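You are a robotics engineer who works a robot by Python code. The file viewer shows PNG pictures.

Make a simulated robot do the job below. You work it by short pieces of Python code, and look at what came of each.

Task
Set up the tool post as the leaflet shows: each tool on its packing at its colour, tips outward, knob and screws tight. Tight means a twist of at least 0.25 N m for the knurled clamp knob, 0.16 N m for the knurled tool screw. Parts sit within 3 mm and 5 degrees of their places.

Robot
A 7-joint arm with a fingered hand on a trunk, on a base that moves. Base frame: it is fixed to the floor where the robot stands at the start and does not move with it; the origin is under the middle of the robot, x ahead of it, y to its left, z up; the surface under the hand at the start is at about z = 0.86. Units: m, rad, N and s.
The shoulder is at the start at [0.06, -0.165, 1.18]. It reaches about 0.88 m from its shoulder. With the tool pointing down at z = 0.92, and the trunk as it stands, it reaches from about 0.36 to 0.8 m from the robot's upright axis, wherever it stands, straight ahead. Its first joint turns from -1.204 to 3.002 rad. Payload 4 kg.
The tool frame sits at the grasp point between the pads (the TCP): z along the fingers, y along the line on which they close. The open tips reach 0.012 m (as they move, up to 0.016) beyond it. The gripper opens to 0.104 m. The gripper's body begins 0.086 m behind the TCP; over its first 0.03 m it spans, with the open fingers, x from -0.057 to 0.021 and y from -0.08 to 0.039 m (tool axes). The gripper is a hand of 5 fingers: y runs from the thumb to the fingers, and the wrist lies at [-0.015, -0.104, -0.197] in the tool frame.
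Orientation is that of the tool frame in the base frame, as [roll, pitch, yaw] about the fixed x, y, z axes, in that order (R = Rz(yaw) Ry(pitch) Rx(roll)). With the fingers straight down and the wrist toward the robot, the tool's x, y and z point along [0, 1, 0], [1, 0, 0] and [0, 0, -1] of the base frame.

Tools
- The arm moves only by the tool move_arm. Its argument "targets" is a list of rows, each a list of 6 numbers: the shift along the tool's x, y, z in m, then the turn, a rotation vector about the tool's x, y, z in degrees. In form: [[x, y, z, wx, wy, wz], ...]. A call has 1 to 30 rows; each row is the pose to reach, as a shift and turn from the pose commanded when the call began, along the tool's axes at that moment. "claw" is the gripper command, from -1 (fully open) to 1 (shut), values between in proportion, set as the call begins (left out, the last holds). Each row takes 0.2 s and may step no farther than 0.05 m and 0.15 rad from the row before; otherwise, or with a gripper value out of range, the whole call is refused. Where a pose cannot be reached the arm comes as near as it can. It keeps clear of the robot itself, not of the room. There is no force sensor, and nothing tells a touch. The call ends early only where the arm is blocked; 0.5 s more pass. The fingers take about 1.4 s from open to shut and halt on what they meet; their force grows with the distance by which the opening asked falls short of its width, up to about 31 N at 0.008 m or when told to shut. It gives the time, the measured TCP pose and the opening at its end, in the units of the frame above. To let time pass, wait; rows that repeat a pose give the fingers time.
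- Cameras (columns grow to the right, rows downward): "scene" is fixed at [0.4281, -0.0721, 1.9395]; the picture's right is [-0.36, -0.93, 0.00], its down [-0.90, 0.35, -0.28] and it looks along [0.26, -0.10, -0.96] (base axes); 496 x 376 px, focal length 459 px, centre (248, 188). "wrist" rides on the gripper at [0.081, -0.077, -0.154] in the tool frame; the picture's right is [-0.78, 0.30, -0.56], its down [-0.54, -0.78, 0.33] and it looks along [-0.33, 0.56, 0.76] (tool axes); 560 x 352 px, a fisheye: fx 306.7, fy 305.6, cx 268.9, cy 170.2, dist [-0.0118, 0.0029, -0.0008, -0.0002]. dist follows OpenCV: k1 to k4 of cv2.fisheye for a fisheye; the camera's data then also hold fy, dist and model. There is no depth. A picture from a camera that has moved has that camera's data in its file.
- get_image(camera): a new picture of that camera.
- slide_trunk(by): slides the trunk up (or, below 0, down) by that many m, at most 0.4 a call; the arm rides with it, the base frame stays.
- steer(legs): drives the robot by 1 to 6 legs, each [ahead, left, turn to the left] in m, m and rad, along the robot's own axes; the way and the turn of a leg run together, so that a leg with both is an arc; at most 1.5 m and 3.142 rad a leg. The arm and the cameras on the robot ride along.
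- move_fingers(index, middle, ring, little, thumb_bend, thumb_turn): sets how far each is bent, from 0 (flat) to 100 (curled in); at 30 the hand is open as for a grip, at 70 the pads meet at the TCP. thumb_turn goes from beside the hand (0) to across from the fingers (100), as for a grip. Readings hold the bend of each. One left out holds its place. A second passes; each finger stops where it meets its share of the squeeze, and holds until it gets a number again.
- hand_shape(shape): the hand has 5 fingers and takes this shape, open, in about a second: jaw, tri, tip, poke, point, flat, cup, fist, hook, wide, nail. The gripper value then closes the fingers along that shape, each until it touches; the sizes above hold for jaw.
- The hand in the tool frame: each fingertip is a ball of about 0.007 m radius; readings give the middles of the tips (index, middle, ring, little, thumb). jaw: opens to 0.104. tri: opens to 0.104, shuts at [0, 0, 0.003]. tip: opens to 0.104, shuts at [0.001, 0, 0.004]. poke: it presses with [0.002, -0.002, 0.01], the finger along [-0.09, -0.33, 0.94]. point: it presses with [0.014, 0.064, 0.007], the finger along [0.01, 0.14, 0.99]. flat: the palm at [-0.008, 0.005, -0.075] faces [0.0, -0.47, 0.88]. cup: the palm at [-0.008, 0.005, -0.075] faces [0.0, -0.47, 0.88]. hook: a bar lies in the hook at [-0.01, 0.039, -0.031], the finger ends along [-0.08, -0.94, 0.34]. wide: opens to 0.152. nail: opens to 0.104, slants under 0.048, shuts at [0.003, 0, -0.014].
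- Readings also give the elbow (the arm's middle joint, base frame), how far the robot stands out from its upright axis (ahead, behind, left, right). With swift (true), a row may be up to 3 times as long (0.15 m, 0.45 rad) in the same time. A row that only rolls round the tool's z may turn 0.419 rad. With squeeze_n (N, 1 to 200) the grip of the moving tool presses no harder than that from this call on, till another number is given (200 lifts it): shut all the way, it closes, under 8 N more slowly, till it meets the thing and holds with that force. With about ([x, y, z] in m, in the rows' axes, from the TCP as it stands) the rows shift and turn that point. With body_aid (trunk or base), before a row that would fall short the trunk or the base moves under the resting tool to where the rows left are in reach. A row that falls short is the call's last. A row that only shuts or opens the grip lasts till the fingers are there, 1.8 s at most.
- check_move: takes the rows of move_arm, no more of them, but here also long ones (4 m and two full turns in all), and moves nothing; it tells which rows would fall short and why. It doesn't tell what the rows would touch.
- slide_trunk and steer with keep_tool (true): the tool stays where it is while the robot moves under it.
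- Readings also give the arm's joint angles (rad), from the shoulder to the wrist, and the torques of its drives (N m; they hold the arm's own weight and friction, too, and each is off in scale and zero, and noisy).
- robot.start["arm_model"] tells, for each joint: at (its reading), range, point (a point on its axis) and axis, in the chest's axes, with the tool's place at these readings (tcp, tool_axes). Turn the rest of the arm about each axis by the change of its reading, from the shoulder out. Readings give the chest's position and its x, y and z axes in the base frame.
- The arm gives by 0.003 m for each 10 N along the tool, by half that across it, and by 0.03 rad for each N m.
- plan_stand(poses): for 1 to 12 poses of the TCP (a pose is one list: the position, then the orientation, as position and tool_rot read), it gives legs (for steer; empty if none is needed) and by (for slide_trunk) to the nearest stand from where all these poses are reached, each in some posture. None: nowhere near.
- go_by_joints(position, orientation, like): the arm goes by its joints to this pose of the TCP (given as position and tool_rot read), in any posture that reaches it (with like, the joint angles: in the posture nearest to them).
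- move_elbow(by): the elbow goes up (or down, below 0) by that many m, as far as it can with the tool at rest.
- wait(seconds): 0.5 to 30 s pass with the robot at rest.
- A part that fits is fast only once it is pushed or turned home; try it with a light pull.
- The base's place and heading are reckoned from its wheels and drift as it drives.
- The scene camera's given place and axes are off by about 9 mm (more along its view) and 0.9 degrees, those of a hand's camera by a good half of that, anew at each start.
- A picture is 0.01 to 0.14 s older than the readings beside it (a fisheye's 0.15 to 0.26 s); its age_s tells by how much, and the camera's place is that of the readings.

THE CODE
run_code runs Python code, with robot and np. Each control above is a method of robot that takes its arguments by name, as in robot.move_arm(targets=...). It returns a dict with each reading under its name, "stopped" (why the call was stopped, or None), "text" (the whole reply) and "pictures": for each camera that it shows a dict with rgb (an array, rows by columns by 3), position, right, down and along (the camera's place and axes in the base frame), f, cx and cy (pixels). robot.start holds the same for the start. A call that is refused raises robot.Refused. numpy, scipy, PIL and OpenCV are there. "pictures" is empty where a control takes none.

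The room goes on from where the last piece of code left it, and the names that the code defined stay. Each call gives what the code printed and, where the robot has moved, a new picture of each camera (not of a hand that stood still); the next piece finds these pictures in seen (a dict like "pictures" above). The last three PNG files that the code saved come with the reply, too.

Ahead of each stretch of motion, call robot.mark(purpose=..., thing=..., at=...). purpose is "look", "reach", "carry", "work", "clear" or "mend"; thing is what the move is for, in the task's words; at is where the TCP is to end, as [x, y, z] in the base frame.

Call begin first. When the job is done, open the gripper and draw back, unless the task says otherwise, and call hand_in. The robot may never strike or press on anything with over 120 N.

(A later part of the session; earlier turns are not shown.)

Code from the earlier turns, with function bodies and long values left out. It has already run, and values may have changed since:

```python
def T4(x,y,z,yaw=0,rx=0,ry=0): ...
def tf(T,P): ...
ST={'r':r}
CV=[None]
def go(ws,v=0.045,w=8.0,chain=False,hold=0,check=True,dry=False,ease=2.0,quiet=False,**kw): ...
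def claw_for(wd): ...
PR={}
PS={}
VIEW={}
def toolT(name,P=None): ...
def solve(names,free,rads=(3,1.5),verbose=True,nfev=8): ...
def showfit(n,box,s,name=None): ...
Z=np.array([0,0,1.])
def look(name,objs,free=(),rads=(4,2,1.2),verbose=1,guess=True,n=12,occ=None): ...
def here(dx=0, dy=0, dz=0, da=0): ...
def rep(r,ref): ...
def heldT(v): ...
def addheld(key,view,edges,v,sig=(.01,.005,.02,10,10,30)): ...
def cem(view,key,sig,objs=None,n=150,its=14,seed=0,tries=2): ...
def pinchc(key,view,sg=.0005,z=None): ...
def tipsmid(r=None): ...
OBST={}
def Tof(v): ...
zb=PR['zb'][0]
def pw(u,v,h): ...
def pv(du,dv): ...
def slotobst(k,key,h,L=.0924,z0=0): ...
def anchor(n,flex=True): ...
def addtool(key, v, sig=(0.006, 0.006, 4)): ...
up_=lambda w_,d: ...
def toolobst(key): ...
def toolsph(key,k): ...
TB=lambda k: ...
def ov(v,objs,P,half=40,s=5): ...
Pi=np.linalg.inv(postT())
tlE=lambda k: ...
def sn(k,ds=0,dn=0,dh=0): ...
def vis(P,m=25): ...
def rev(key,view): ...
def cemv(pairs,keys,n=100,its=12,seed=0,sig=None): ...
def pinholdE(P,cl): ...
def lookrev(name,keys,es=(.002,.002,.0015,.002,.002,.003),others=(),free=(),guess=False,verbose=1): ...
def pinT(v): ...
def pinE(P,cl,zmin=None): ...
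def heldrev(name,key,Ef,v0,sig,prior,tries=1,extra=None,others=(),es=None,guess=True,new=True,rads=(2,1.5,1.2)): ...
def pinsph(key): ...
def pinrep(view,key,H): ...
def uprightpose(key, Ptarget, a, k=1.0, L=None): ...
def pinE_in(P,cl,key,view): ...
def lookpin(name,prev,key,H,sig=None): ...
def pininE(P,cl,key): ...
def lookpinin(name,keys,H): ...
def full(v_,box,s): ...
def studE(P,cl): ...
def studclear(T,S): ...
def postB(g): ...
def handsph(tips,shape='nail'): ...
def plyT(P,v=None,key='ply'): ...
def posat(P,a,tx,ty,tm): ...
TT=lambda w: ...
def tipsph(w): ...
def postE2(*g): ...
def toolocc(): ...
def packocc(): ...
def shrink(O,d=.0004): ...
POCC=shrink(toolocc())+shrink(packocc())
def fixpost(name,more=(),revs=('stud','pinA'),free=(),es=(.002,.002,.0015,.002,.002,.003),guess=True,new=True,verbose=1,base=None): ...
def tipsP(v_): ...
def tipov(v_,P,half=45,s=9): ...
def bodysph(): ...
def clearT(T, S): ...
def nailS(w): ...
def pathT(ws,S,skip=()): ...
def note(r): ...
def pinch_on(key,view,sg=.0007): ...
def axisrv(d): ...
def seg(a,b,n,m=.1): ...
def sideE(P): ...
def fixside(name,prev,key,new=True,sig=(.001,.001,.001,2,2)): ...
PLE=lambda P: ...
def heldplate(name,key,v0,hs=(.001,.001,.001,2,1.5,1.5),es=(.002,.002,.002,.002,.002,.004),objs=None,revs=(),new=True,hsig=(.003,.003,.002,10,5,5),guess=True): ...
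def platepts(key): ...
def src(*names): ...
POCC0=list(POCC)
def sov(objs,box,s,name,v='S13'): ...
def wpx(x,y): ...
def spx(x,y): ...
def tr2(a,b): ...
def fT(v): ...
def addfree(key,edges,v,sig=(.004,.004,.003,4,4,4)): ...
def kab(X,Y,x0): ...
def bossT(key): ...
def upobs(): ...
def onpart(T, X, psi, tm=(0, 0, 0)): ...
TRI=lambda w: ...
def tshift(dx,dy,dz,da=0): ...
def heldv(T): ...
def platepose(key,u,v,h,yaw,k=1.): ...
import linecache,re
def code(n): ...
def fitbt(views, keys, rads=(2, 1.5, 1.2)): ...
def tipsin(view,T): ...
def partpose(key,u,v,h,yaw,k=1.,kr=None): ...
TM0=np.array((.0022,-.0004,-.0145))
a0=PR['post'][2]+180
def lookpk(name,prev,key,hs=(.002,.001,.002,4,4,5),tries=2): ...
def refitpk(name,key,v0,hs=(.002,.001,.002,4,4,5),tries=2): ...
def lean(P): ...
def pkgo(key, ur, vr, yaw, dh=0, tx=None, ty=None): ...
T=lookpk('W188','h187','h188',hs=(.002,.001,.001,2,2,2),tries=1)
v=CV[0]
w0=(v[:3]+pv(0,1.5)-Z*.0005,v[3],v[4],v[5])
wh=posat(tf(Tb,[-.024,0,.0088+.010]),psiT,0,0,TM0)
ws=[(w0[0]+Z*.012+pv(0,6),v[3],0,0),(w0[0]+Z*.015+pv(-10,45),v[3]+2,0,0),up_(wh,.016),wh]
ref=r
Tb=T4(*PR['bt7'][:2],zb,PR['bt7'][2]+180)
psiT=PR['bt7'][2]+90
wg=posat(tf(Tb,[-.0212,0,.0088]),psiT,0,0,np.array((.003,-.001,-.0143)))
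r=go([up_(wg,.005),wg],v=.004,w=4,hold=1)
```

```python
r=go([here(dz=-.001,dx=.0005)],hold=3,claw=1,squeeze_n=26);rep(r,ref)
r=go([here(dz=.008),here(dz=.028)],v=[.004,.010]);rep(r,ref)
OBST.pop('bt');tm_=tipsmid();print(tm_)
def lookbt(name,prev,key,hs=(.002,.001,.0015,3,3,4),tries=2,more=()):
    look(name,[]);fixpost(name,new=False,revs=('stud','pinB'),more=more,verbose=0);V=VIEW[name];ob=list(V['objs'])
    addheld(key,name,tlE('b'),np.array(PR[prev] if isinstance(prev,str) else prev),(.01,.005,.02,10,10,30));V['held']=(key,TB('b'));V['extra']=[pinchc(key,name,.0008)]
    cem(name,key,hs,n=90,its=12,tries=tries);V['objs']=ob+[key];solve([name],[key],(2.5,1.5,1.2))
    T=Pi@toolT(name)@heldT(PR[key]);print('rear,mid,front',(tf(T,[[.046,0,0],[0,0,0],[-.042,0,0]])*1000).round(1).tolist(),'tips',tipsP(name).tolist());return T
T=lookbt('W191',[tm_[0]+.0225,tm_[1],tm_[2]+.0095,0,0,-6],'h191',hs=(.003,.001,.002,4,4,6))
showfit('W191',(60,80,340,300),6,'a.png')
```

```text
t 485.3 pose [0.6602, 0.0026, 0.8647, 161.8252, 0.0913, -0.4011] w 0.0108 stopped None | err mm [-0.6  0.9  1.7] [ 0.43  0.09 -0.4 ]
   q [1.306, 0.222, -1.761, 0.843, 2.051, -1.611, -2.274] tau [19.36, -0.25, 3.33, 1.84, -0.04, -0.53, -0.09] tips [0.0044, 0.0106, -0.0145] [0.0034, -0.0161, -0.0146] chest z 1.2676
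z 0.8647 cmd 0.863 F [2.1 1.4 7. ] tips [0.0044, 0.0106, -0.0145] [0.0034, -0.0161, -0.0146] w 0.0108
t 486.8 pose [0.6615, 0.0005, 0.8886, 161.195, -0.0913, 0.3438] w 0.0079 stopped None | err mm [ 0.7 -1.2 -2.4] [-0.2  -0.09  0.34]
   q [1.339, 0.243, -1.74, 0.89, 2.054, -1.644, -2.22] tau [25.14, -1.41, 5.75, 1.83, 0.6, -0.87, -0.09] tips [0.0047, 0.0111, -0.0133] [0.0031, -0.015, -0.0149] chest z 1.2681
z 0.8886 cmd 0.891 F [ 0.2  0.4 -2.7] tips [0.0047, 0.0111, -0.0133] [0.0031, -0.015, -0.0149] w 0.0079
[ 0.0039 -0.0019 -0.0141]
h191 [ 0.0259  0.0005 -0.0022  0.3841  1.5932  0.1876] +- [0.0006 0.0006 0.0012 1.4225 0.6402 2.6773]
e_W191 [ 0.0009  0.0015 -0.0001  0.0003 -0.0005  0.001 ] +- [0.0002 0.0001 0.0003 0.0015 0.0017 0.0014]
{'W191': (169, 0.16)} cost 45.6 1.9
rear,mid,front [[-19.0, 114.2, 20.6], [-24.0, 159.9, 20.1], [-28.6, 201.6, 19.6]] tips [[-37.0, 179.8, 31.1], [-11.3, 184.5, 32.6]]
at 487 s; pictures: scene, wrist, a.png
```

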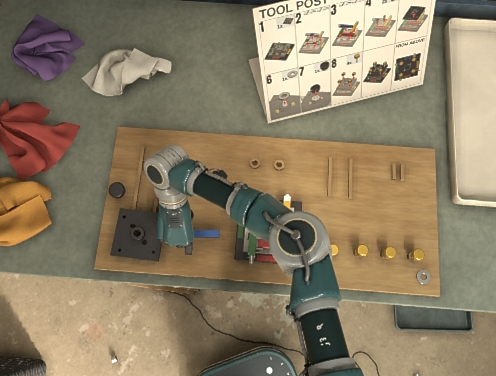

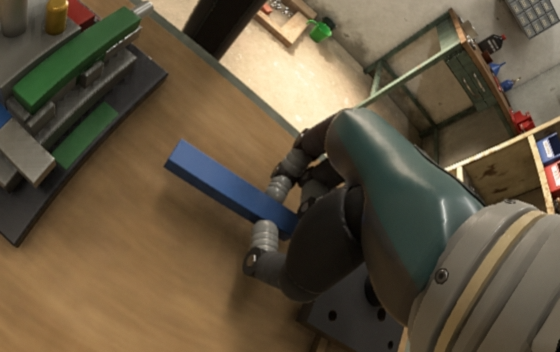

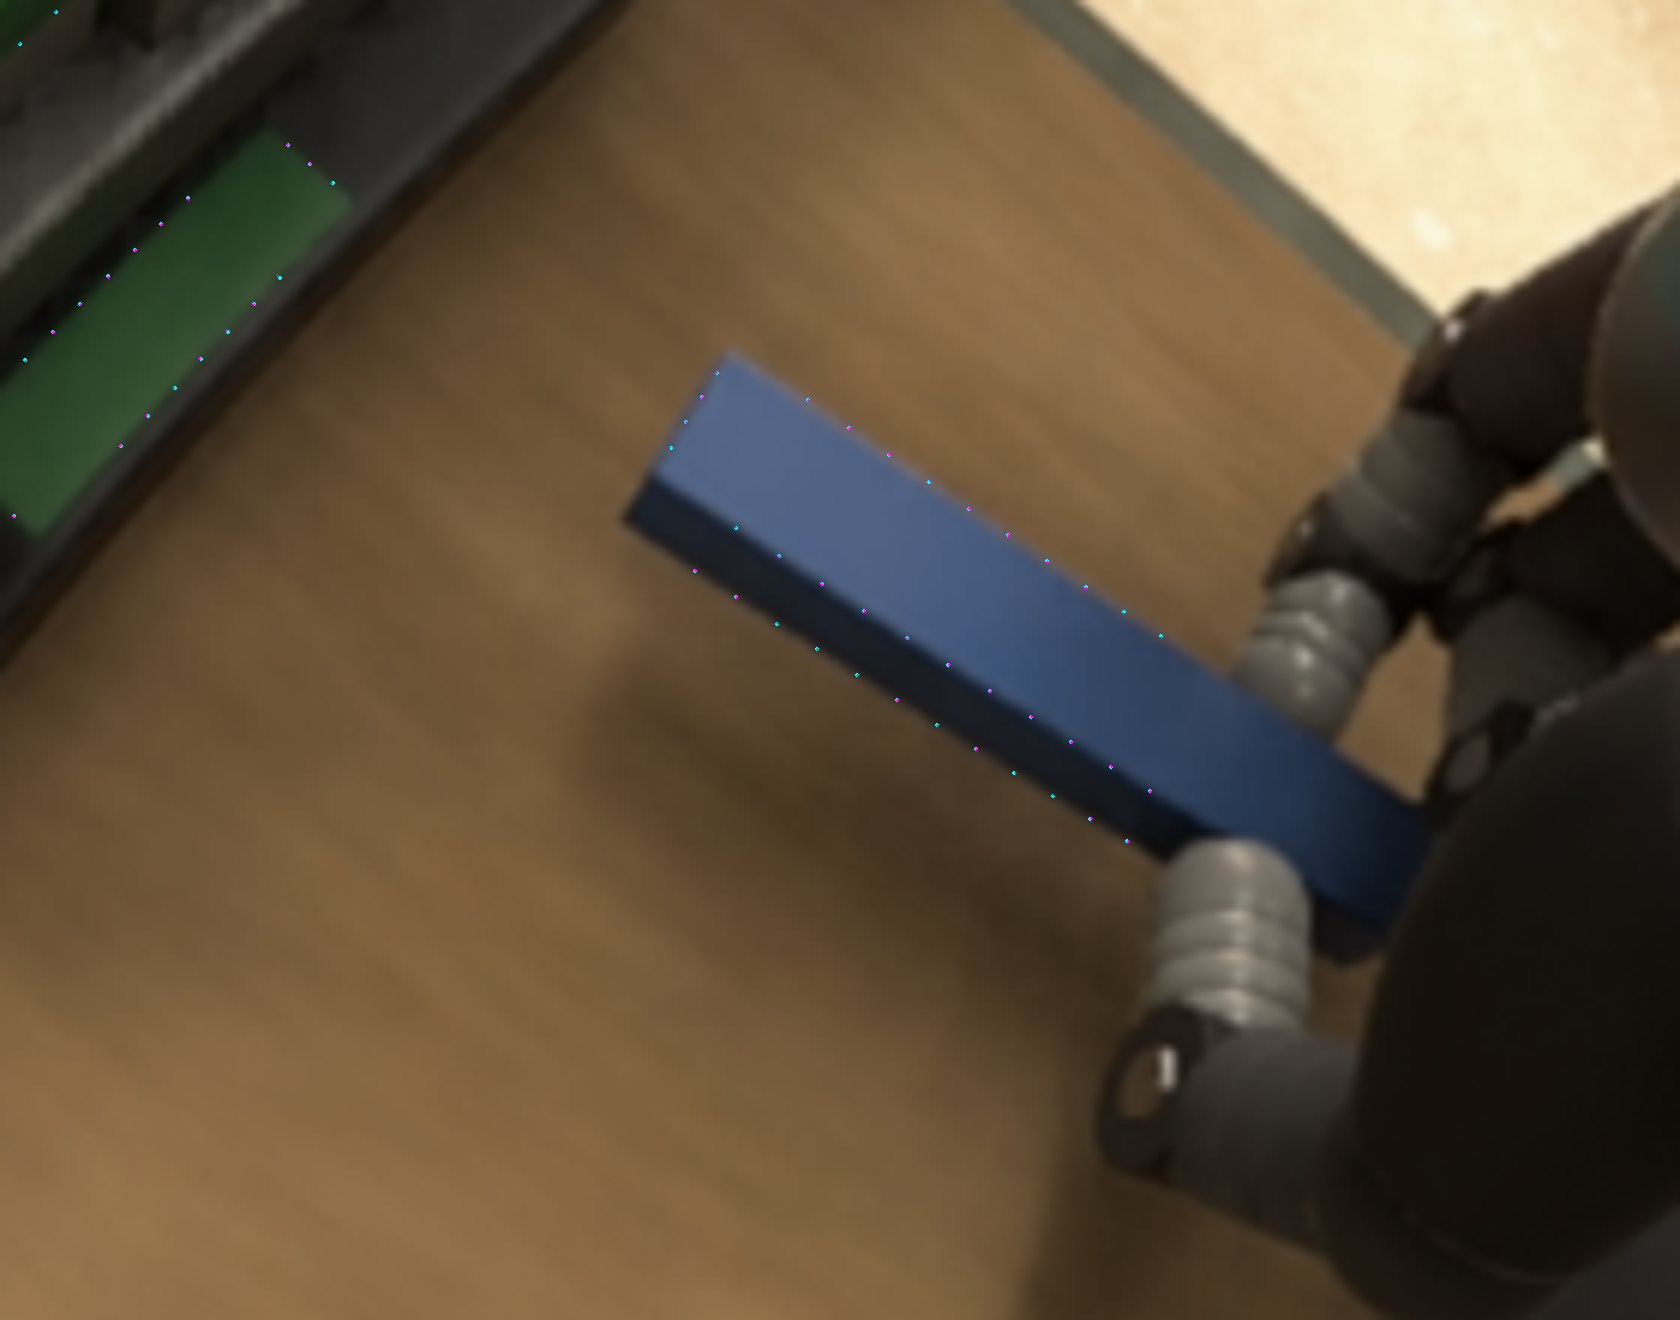

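```python
anchor('W191',flex=False)
PR['h191'][5]=-2
ws=[partpose('h191',5,150,50,-87,0),partpose('h191',41,100,57,-90,0),partpose('h191',41.5,45,55,-90,0),partpose('h191',39.5,34.5,48,-90,0)]
pathT(ws,np.r_[nailS(.012),toolsph('h191','b')],skip=('board','table'))
r=go(ws,v=[.02,.022,.018,.008],w=5,hold=1);ref=r
T=lookbt('W192','h191','h192',hs=(.001,.001,.002,3,3,4),more=['lugs'])
showfit('W192',(60,60,340,290),6,'a.png')
```

```text
{'post': (3.4, 0.98, 160), 'pinA': (9.0, 0.98, 181), 'gt': (9.4, 0.98, 156), 'bp': (11.5, 0.98, 180), 'gp': (15.3, 0.98, 160), 'yt': (17.4, 0.98, 180)}
t 489.5 pose [0.6681, -0.1387, 0.9162, 155.2363, 0.0913, -0.3438] w 0.0077 stopped None | err mm [-0.9  1.2  0.9] [ 0.12  0.09 -0.34]
   q [1.391, 0.539, -1.738, 0.988, 2.066, -1.695, -2.313] tau [23.81, -0.62, 5.92, 1.1, 0.51, -0.83, -0.13] tips [0.0047, 0.0111, -0.0133] [0.0031, -0.015, -0.0149] chest z 1.27
h192 [ 0.0255  0.0001 -0.0028  2.0819  2.4608 -3.8337] +- [0.0004 0.0006 0.0012 1.2688 0.6768 2.3779]
e_W192 [ 0.0007  0.0001  0.001   0.0018 -0.0004  0.0005] +- [0.0001 0.0001 0.0001 0.0011 0.0009 0.0008]
{'W192': (368, 0.22)} cost 155.3 1.6
rear,mid,front [[39.0, -9.5, 47.5], [40.1, 36.4, 50.8], [41.2, 78.2, 53.9]] tips [[28.8, 57.0, 61.4], [54.9, 58.9, 63.1]]
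at 490 s; pictures: scene, wrist, a.png
```

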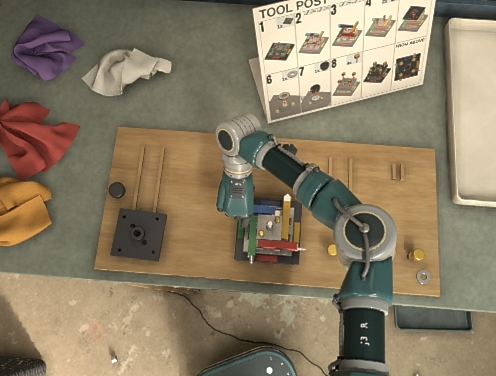

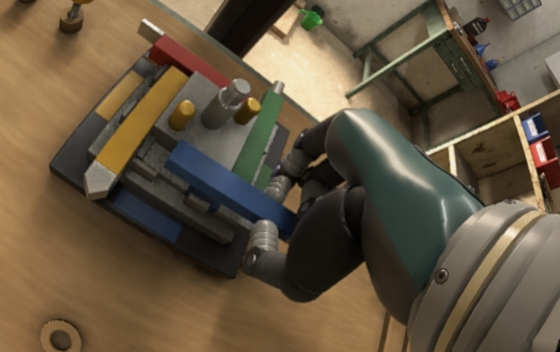

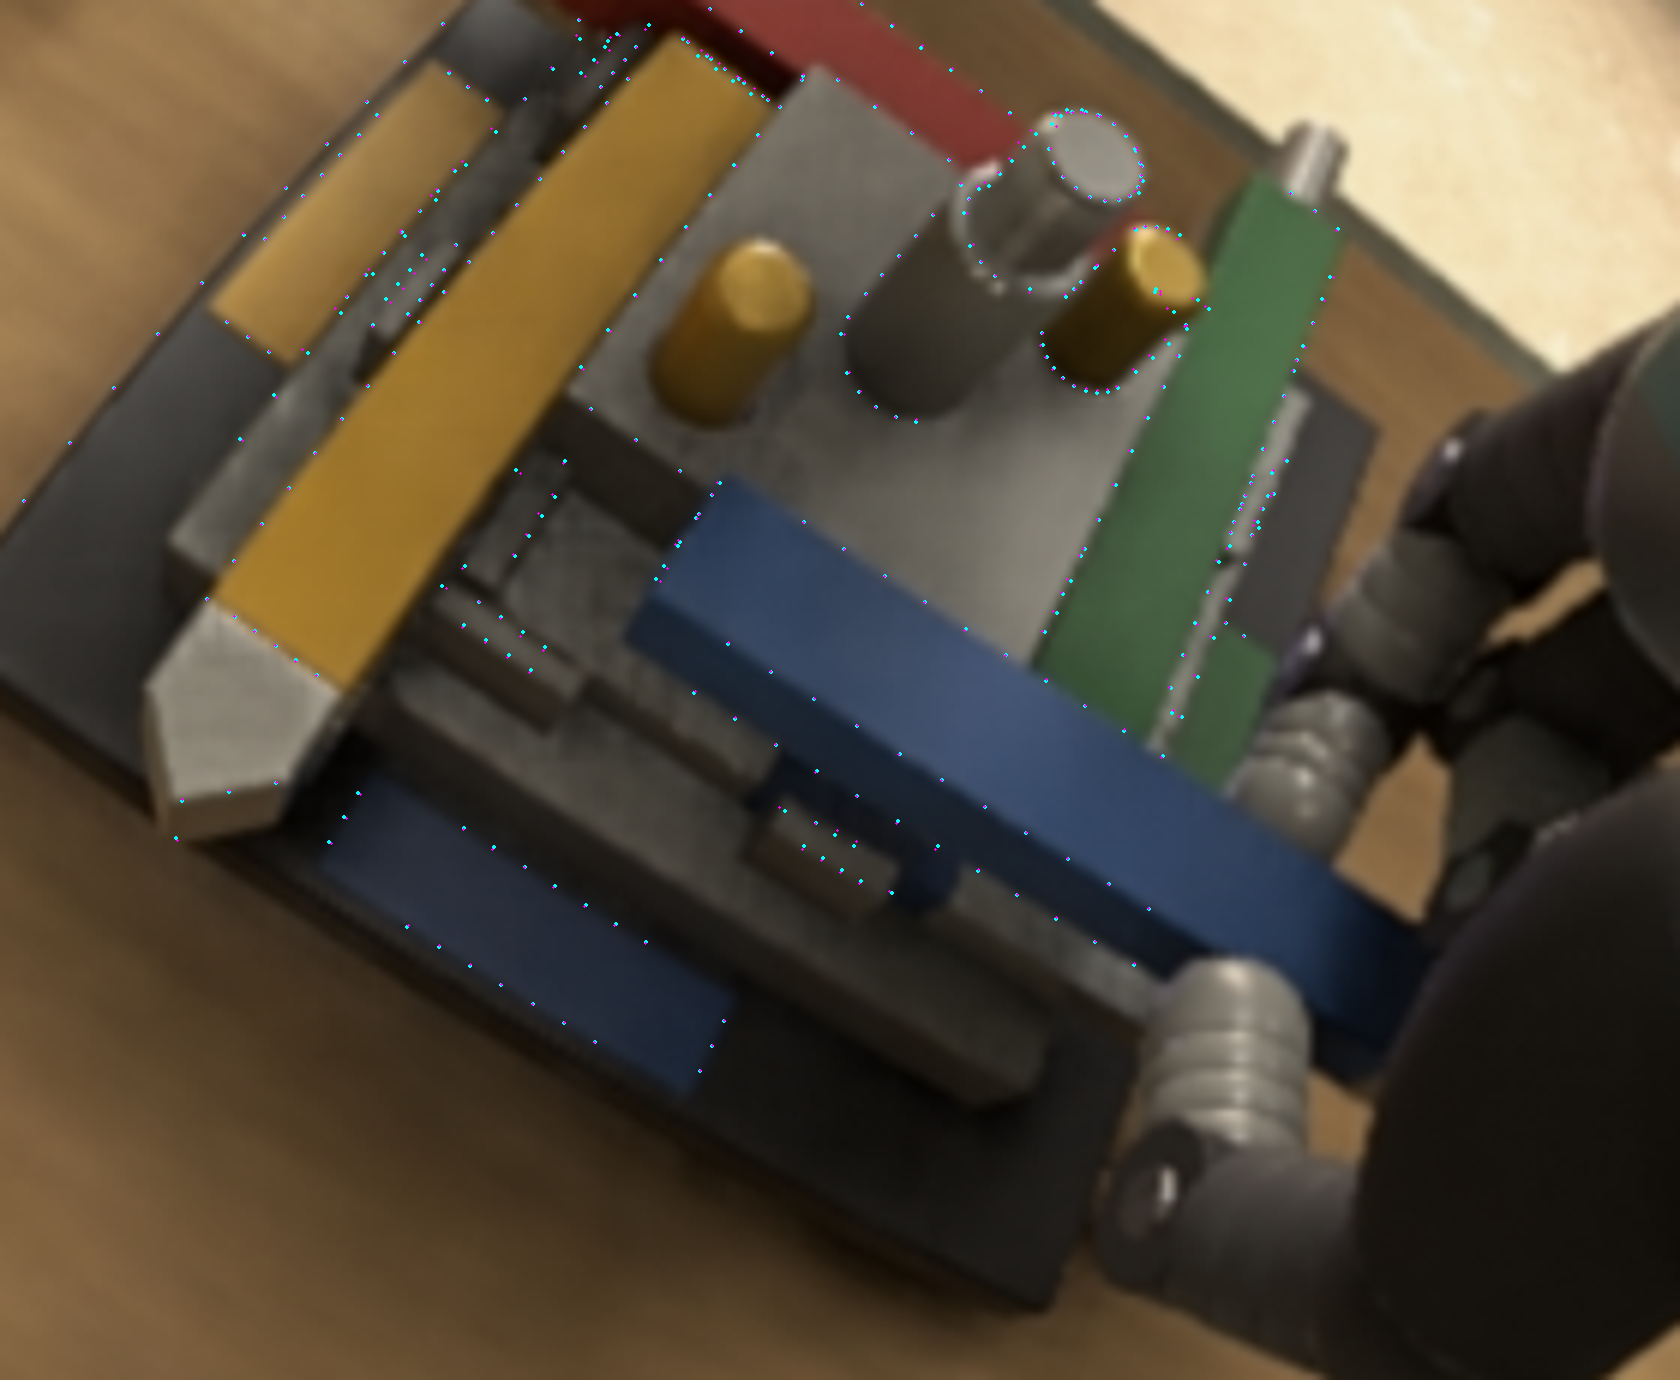

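```python
anchor('W192',flex=False)
def btgo(key,ur,vr,yaw,hp,tx=None,ty=None):
    # rear end to (ur,vr), heading yaw, underside at the pinch at height hp
    v=CV[0].copy()
    if tx is not None: v[4]=tx
    if ty is not None: v[5]=ty
    for i in range(3):
        T=Pi@Tof(v)@heldT(PR[key]);v[3]+=yaw-np.degrees(np.arctan2(T[1,0],T[0,0]))
        T=Pi@Tof(v)@heldT(PR[key]);q=tf(T,[.046,0,0])*1000;v[:3]+=pv(ur-q[0],vr-q[1]);v[2]+=hp/1000-tf(T,[-.022,0,0])[2]
    return (v[:3],v[3],v[4],v[5])
ws=[btgo('h192',37.9,-12.5,-90.2,48,-1.5,1.5),btgo('h192',37.5,-13.5,-90.2,40,-1.5,1.5)]
pathT(ws,nailS(.012),skip=('board','table'))
r=go(ws,v=.004,w=2,hold=1);rep(r,ref)
T=lookbt('W193','h192','h193',hs=(.001,.001,.002,2,2,3),more=['lugs'],tries=1)
ov('W193',['h193','lugs'],pw(40,15,38),70,11).save('a.png')
```

```text
{'gt': (4.0, 0.83, 0), 'post': (5.6, 0.83, 0), 'bp': (8.5, 0.83, 15), 'gp': (11.4, 0.83, 0), 'pinB': (25.9, 0.83, 9), 'rt': (41.2, 0.83, 8)}
t 491.0 pose [0.6655, -0.1416, 0.9035, 156.4195, -1.3514, 1.719] w 0.0078 stopped None | err mm [ 0.3 -0.7 -1.7] [-0.27  0.15  0.22]
   q [1.367, 0.499, -1.747, 0.922, 2.054, -1.731, -2.342] tau [24.11, -0.03, 5.54, 1.55, 0.44, -0.81, -0.08] tips [0.0037, 0.0114, -0.0132] [0.0031, -0.015, -0.0149] chest z 1.27
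z 0.9035 cmd 0.9052 F [0.3 0.3 0.3] tips [0.0037, 0.0114, -0.0132] [0.0031, -0.015, -0.0149] w 0.0078
h193 [ 0.0256 -0.001  -0.0048  2.7418  2.1325 -3.4082] +- [0.0003 0.0005 0.0009 1.0441 0.7075 1.9191]
e_W193 [0.0017 0.0008 0.0009 0.0011 0.0006 0.0011] +- [0.0001 0.0001 0.0001 0.0011 0.0009 0.0008]
{'W193': (364, 0.23)} cost 150.6 2.7
rear,mid,front [[38.9, -12.8, 38.8], [39.7, 33.2, 40.2], [40.3, 75.2, 41.4]] tips [[26.8, 54.9, 48.2], [53.2, 56.4, 49.3]]
at 491 s; pictures: scene, wrist, a.png
```

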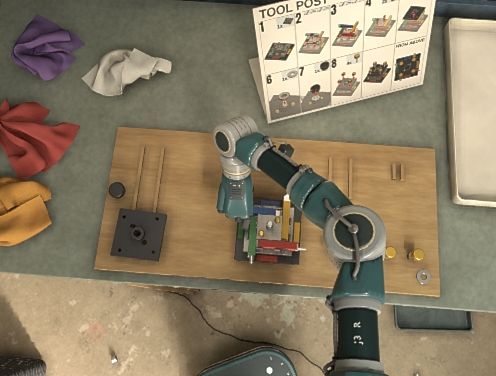

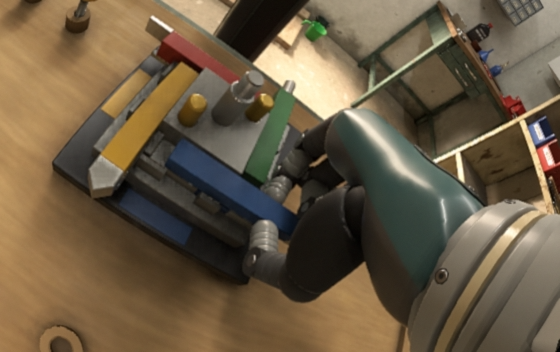

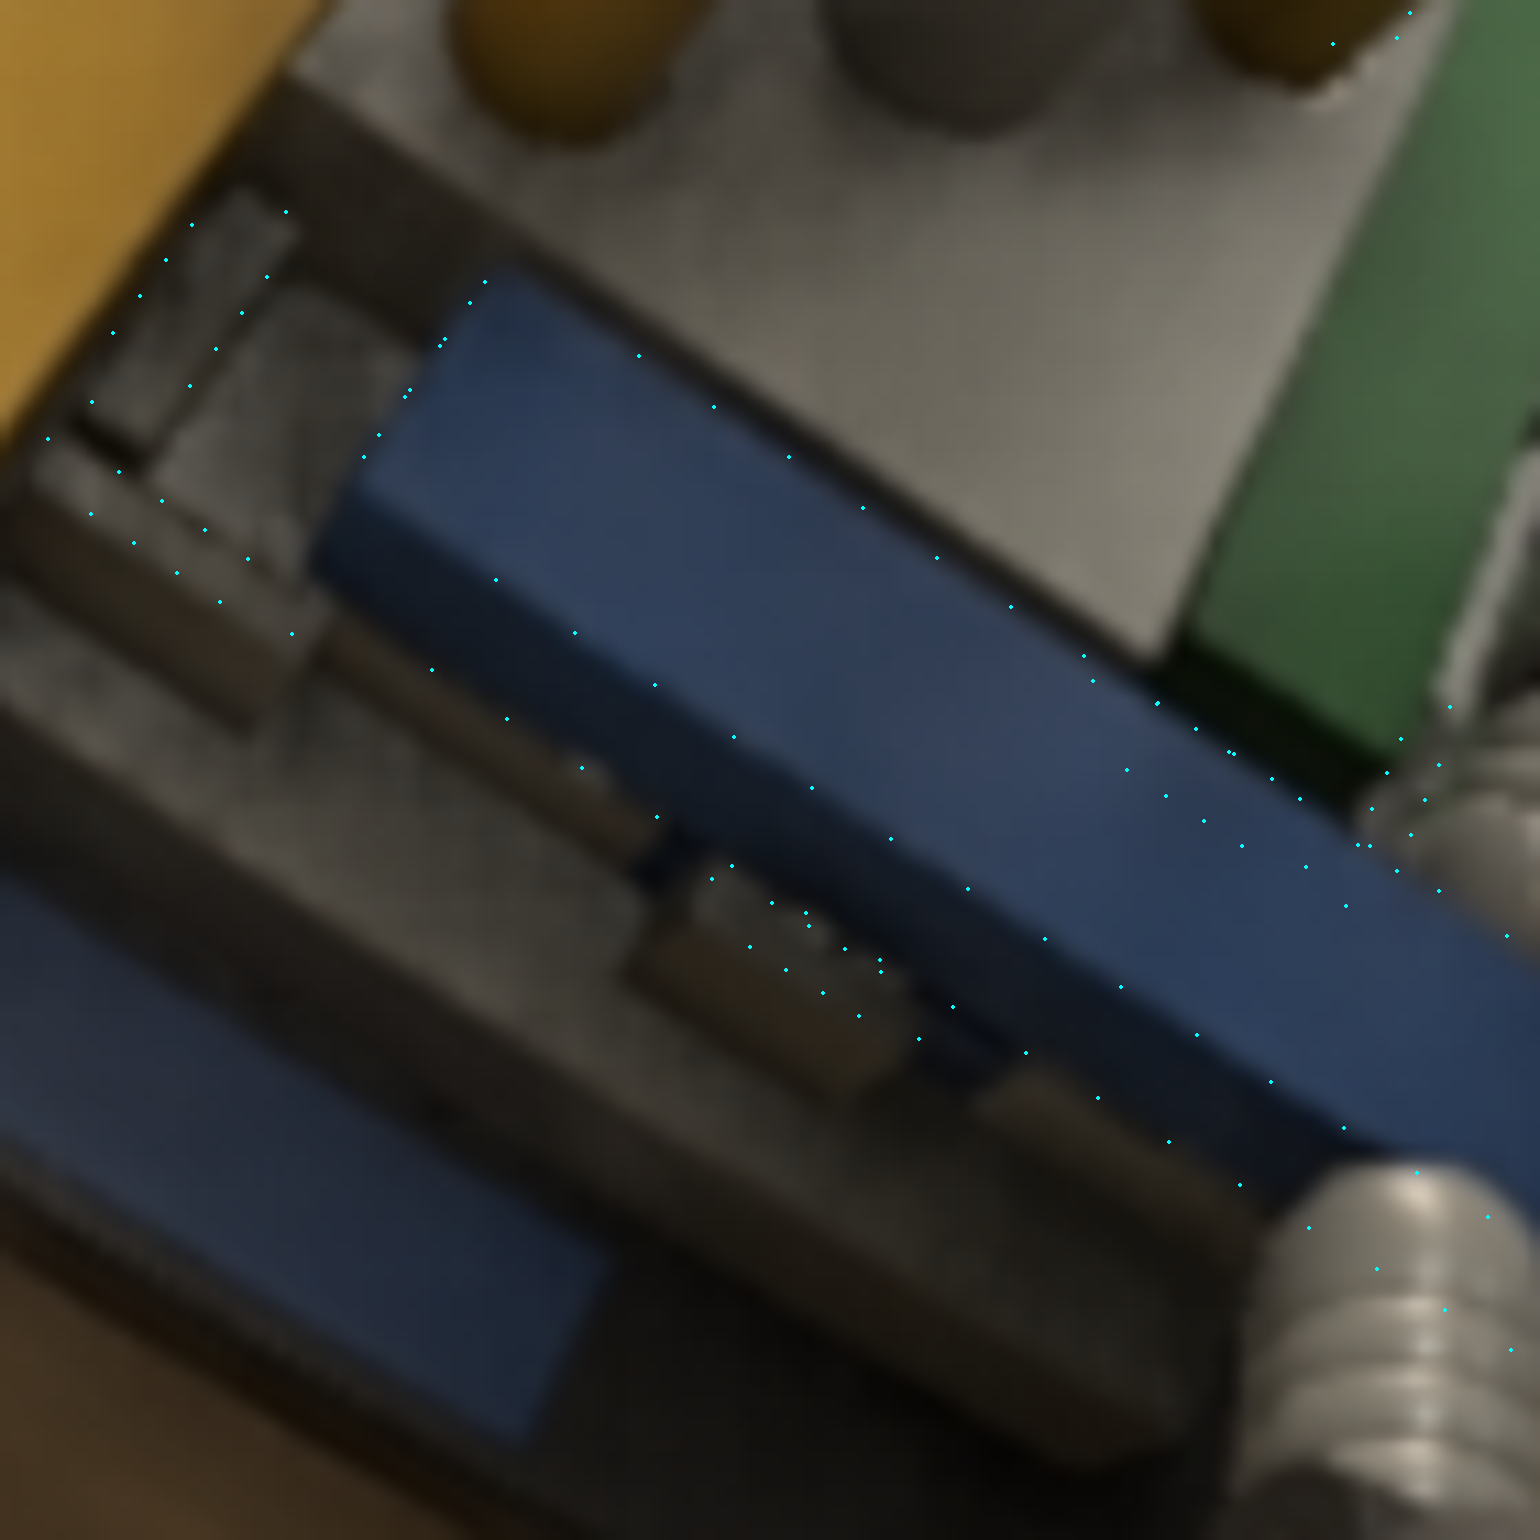

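```python
anchor('W193',flex=False);v=CV[0];ref=ST['r']
r=go([(v[:3]+pv(-2.2,.6)-Z*.0005,v[3]+.5,v[4],v[5]),(v[:3]+pv(-2.7,.8)-Z*.0052,v[3]+.6,v[4],v[5]-.7)],v=.002,w=2,hold=1);rep(r,ref)
T=lookbt('W194','h193','h194',hs=(.001,.001,.002,2,2,3),more=['lugs'],tries=1)
ov('W194',['h194','lugs'],pw(40,15,38),70,11).save('a.png')
```

```text
t 492.5 pose [0.6641, -0.1377, 0.9001, 156.9404, -1.5808, 1.0888] w 0.0078 stopped None | err mm [-0.1  1.2  1.2] [-0.27 -0.17  0.09]
   q [1.375, 0.492, -1.778, 0.918, 2.08, -1.716, -2.361] tau [24.52, -0.66, 5.35, 1.47, 0.56, -0.84, -0.13] tips [0.0037, 0.0114, -0.0132] [0.0031, -0.015, -0.0149] chest z 1.2681
z 0.9001 cmd 0.8989 F [ 0.1 -0.5 -0.2] tips [0.0037, 0.0114, -0.0132] [0.0031, -0.015, -0.0149] w 0.0078
h194 [ 0.0264 -0.0027 -0.0082  0.3428  4.0275  2.3206] +- [0.0006 0.0005 0.0009 1.1334 0.6913 2.0112]
e_W194 [ 0.0009  0.0003 -0.0001  0.0003 -0.0007  0.0005] +- [0.0001 0.0001 0.0001 0.0011 0.0009 0.0008]
{'W194': (358, 0.26)} cost 140.0 0.9
rear,mid,front [[41.8, -10.5, 42.2], [40.1, 35.4, 39.5], [38.5, 77.3, 37.0]] tips [[25.1, 57.5, 44.4], [51.5, 59.3, 45.4]]
at 493 s; pictures: scene, wrist, a.png
```

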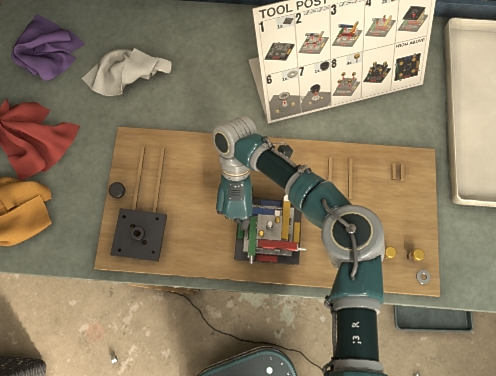

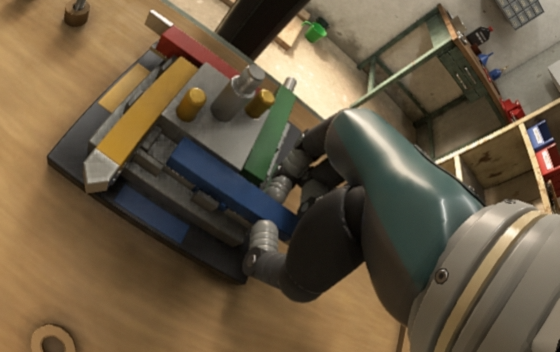

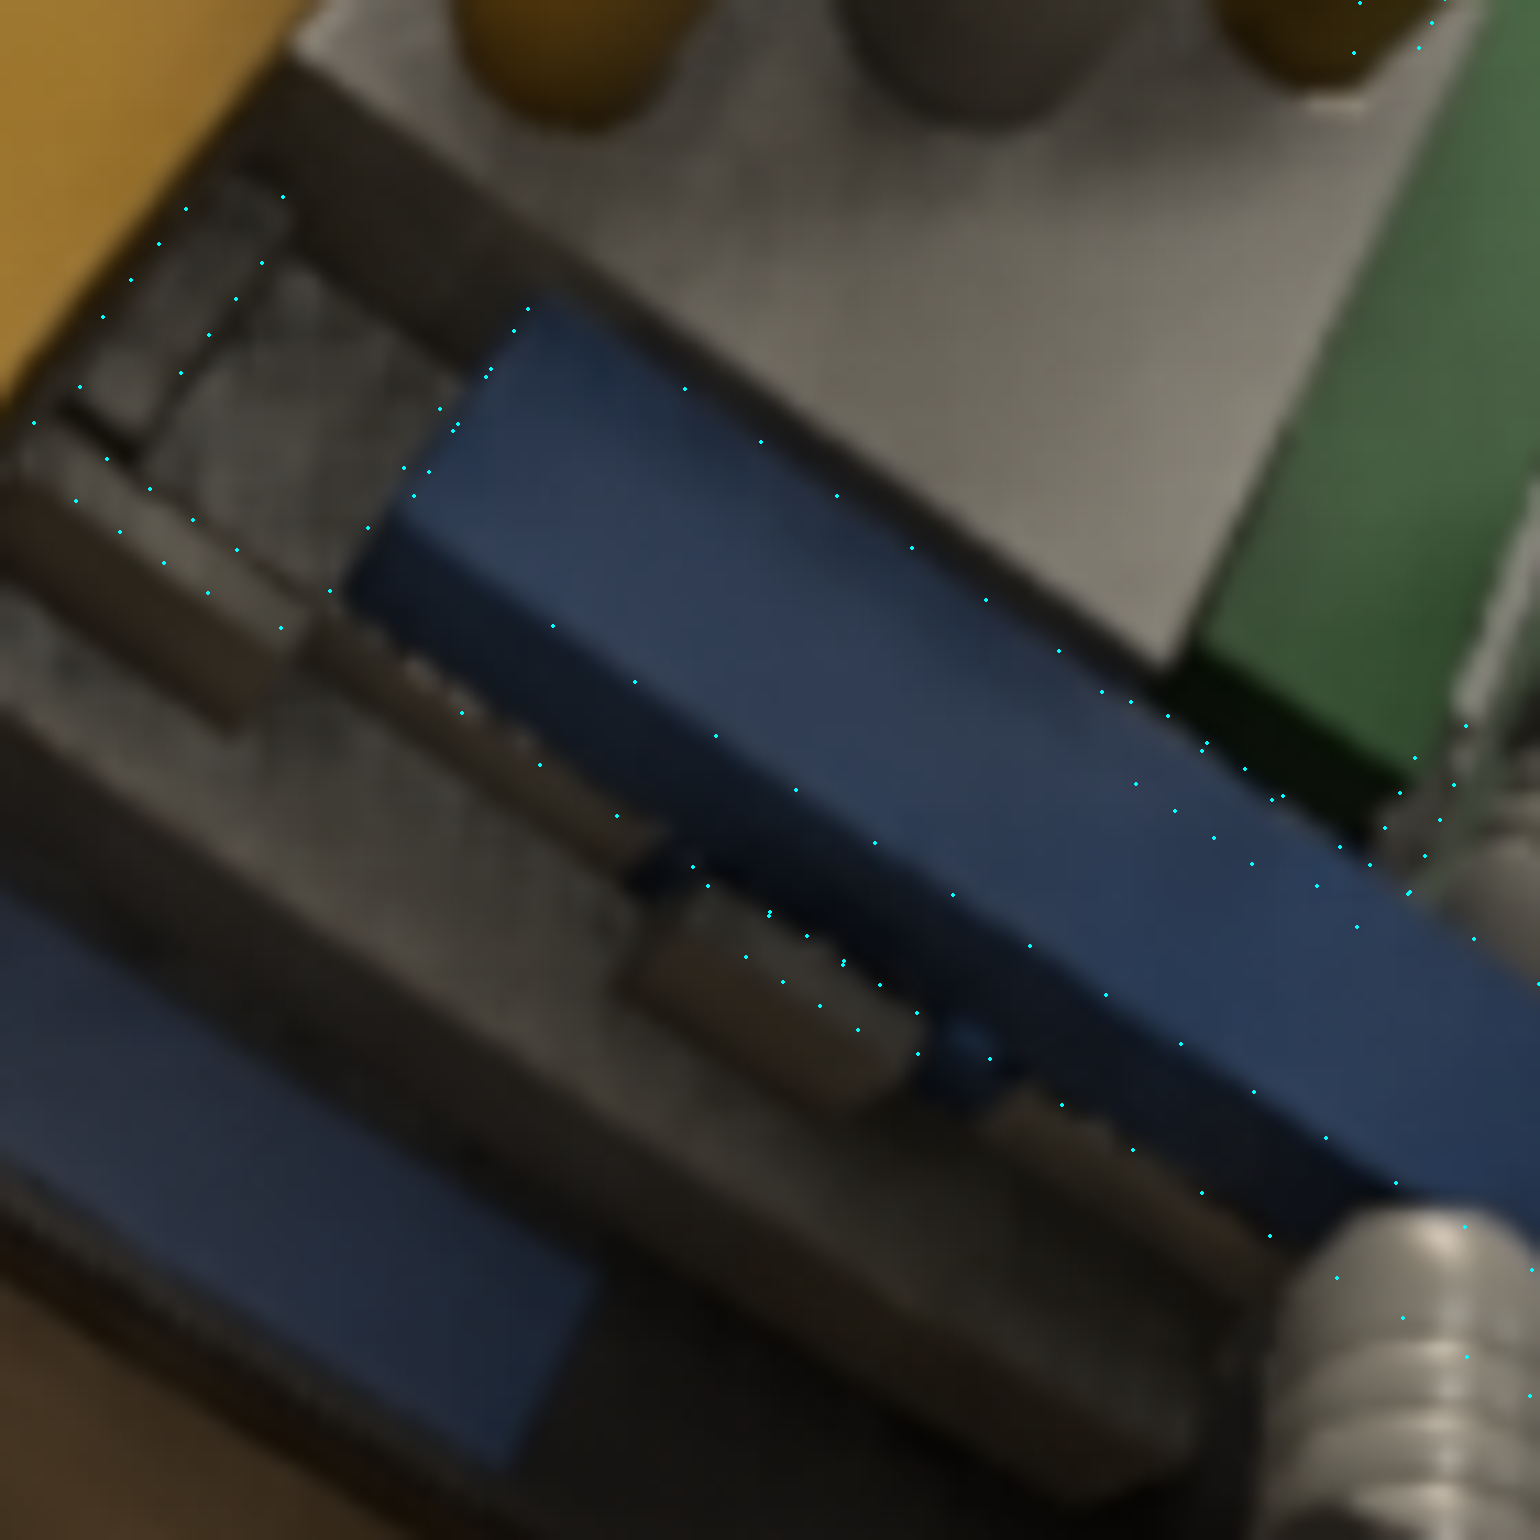

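```python
def fitin(name,key,v0,sig=(.003,.001,1.5)):
    V=VIEW[name];V['objs']=[o for o in V['objs'] if not re.match(r'h\d',o) and o!=key];V['M']={};V.pop('held',None);V['extra']=[]
    PR[key][:]=v0;PS[key]=(PR[key].copy(),PS[key][1]);cem(name,key,sig,n=60,its=10,tries=1);PS[key]=(PR[key].copy(),PS[key][1]);V['objs'].append(key);solve([name],[key],(2,1.4,1.1))
fitin('W194','bt_in',[.0355,.0368,0])
ov('W194',['bt_in'],pw(40,15,38),70,11).save('a.png')
```

```text
bt_in [0.0363 0.0364 0.0216] +- [0.0001 0.0001 0.2686]
e_W194 [ 0.0009  0.0004 -0.0001  0.0005 -0.0007  0.0002] +- [0.0001 0.0001 0.0001 0.0011 0.0009 0.0008]
{'W194': (364, 0.28)} cost 140.4 0.9
at 493 s; pictures: a.png
```

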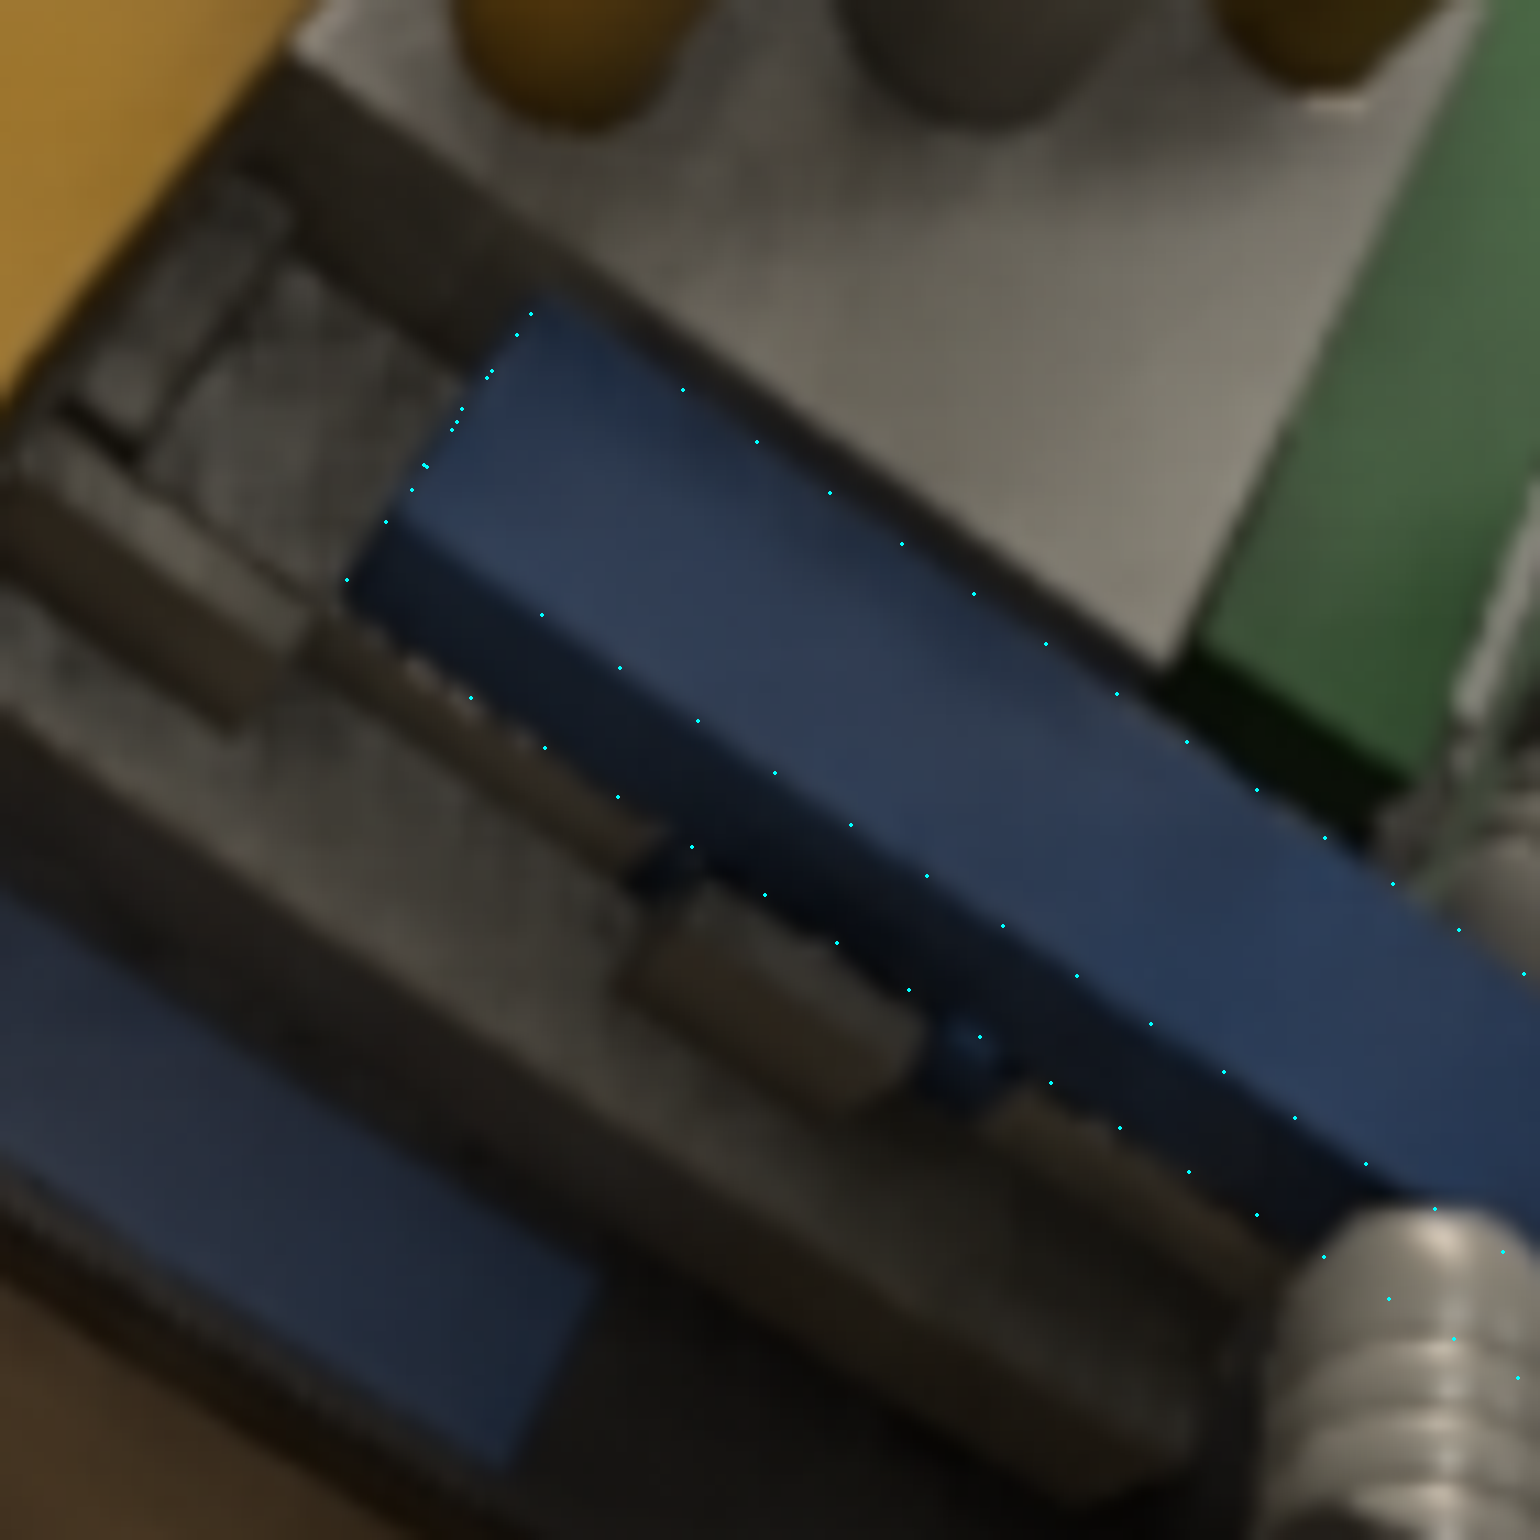

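```python
anchor('W194',flex=False);v=CV[0]
w0=(v[:3]+pv(0,-3.2),v[3],v[4],v[5])
r=go([w0],v=.002);rep(r,ref)
w1=(w0[0]+pv(-.3,11)+Z*.0008,a0+.5,-.5,0)
r=go([up_(w0,.0003),w1],v=[.00015,.005],hold=1,claw=claw_for(.022),squeeze_n=200);rep(r,ref)
look('W195',[]);fixpost('W195',new=False,revs=('stud','pinB'),verbose=0);fitin('W195','bt_in',[.033,.0365,0]);print(tipsP('W195'))
ov('W195',['bt_in'],pw(40,25,38),80,10).save('a.png')
```

```text
t 493.5 pose [0.6639, -0.1388, 0.9016, 157.2858, -1.4089, 1.0887] w 0.0078 stopped None | err mm [-0.7  1.5  1.2] [0.09 0.15 0.03]
   q [1.375, 0.496, -1.777, 0.922, 2.075, -1.716, -2.367] tau [23.41, -0.17, 5.47, 0.66, 0.43, -1.02, -0.1] tips [0.0037, 0.0114, -0.0132] [0.0031, -0.015, -0.0149] chest z 1.2682
z 0.9016 cmd 0.9004 F [ 0.4  0.6 -0.2] tips [0.0037, 0.0114, -0.0132] [0.0031, -0.015, -0.0149] w 0.0078
t 497.6 pose [0.6701, -0.1316, 0.9021, 155.2362, -0.2058, 0.1719] w 0.0222 stopped None | err mm [ 1.1 -1.4  0.9] [0.   0.29 0.17]
   q [1.374, 0.494, -1.761, 0.929, 2.075, -1.686, -2.334] tau [23.41, -0.56, 5.37, 0.96, 0.43, -0.67, -0.12] tips [0.0018, 0.0187, -0.0138] [0.0025, -0.0188, -0.0146] chest z 1.2682
z 0.9021 cmd 0.9012 F [-0.4 -0.2  1.1] tips [0.0018, 0.0187, -0.0138] [0.0025, -0.0188, -0.0146] w 0.0222
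bt_in [ 0.0341  0.037  -0.0534] +- [0.0001 0.0001 0.1717]
e_W195 [ 0.0003 -0.0001 -0.0001  0.0009 -0.0018  0.0016] +- [0.0001 0.0001 0.0001 0.0011 0.0009 0.0008]
{'W195': (326, 0.2)} cost 115.3 1.8
[[19.7 66.9 45.2]
 [57.2 66.7 45.8]]
at 498 s; pictures: scene, wrist, a.png
```

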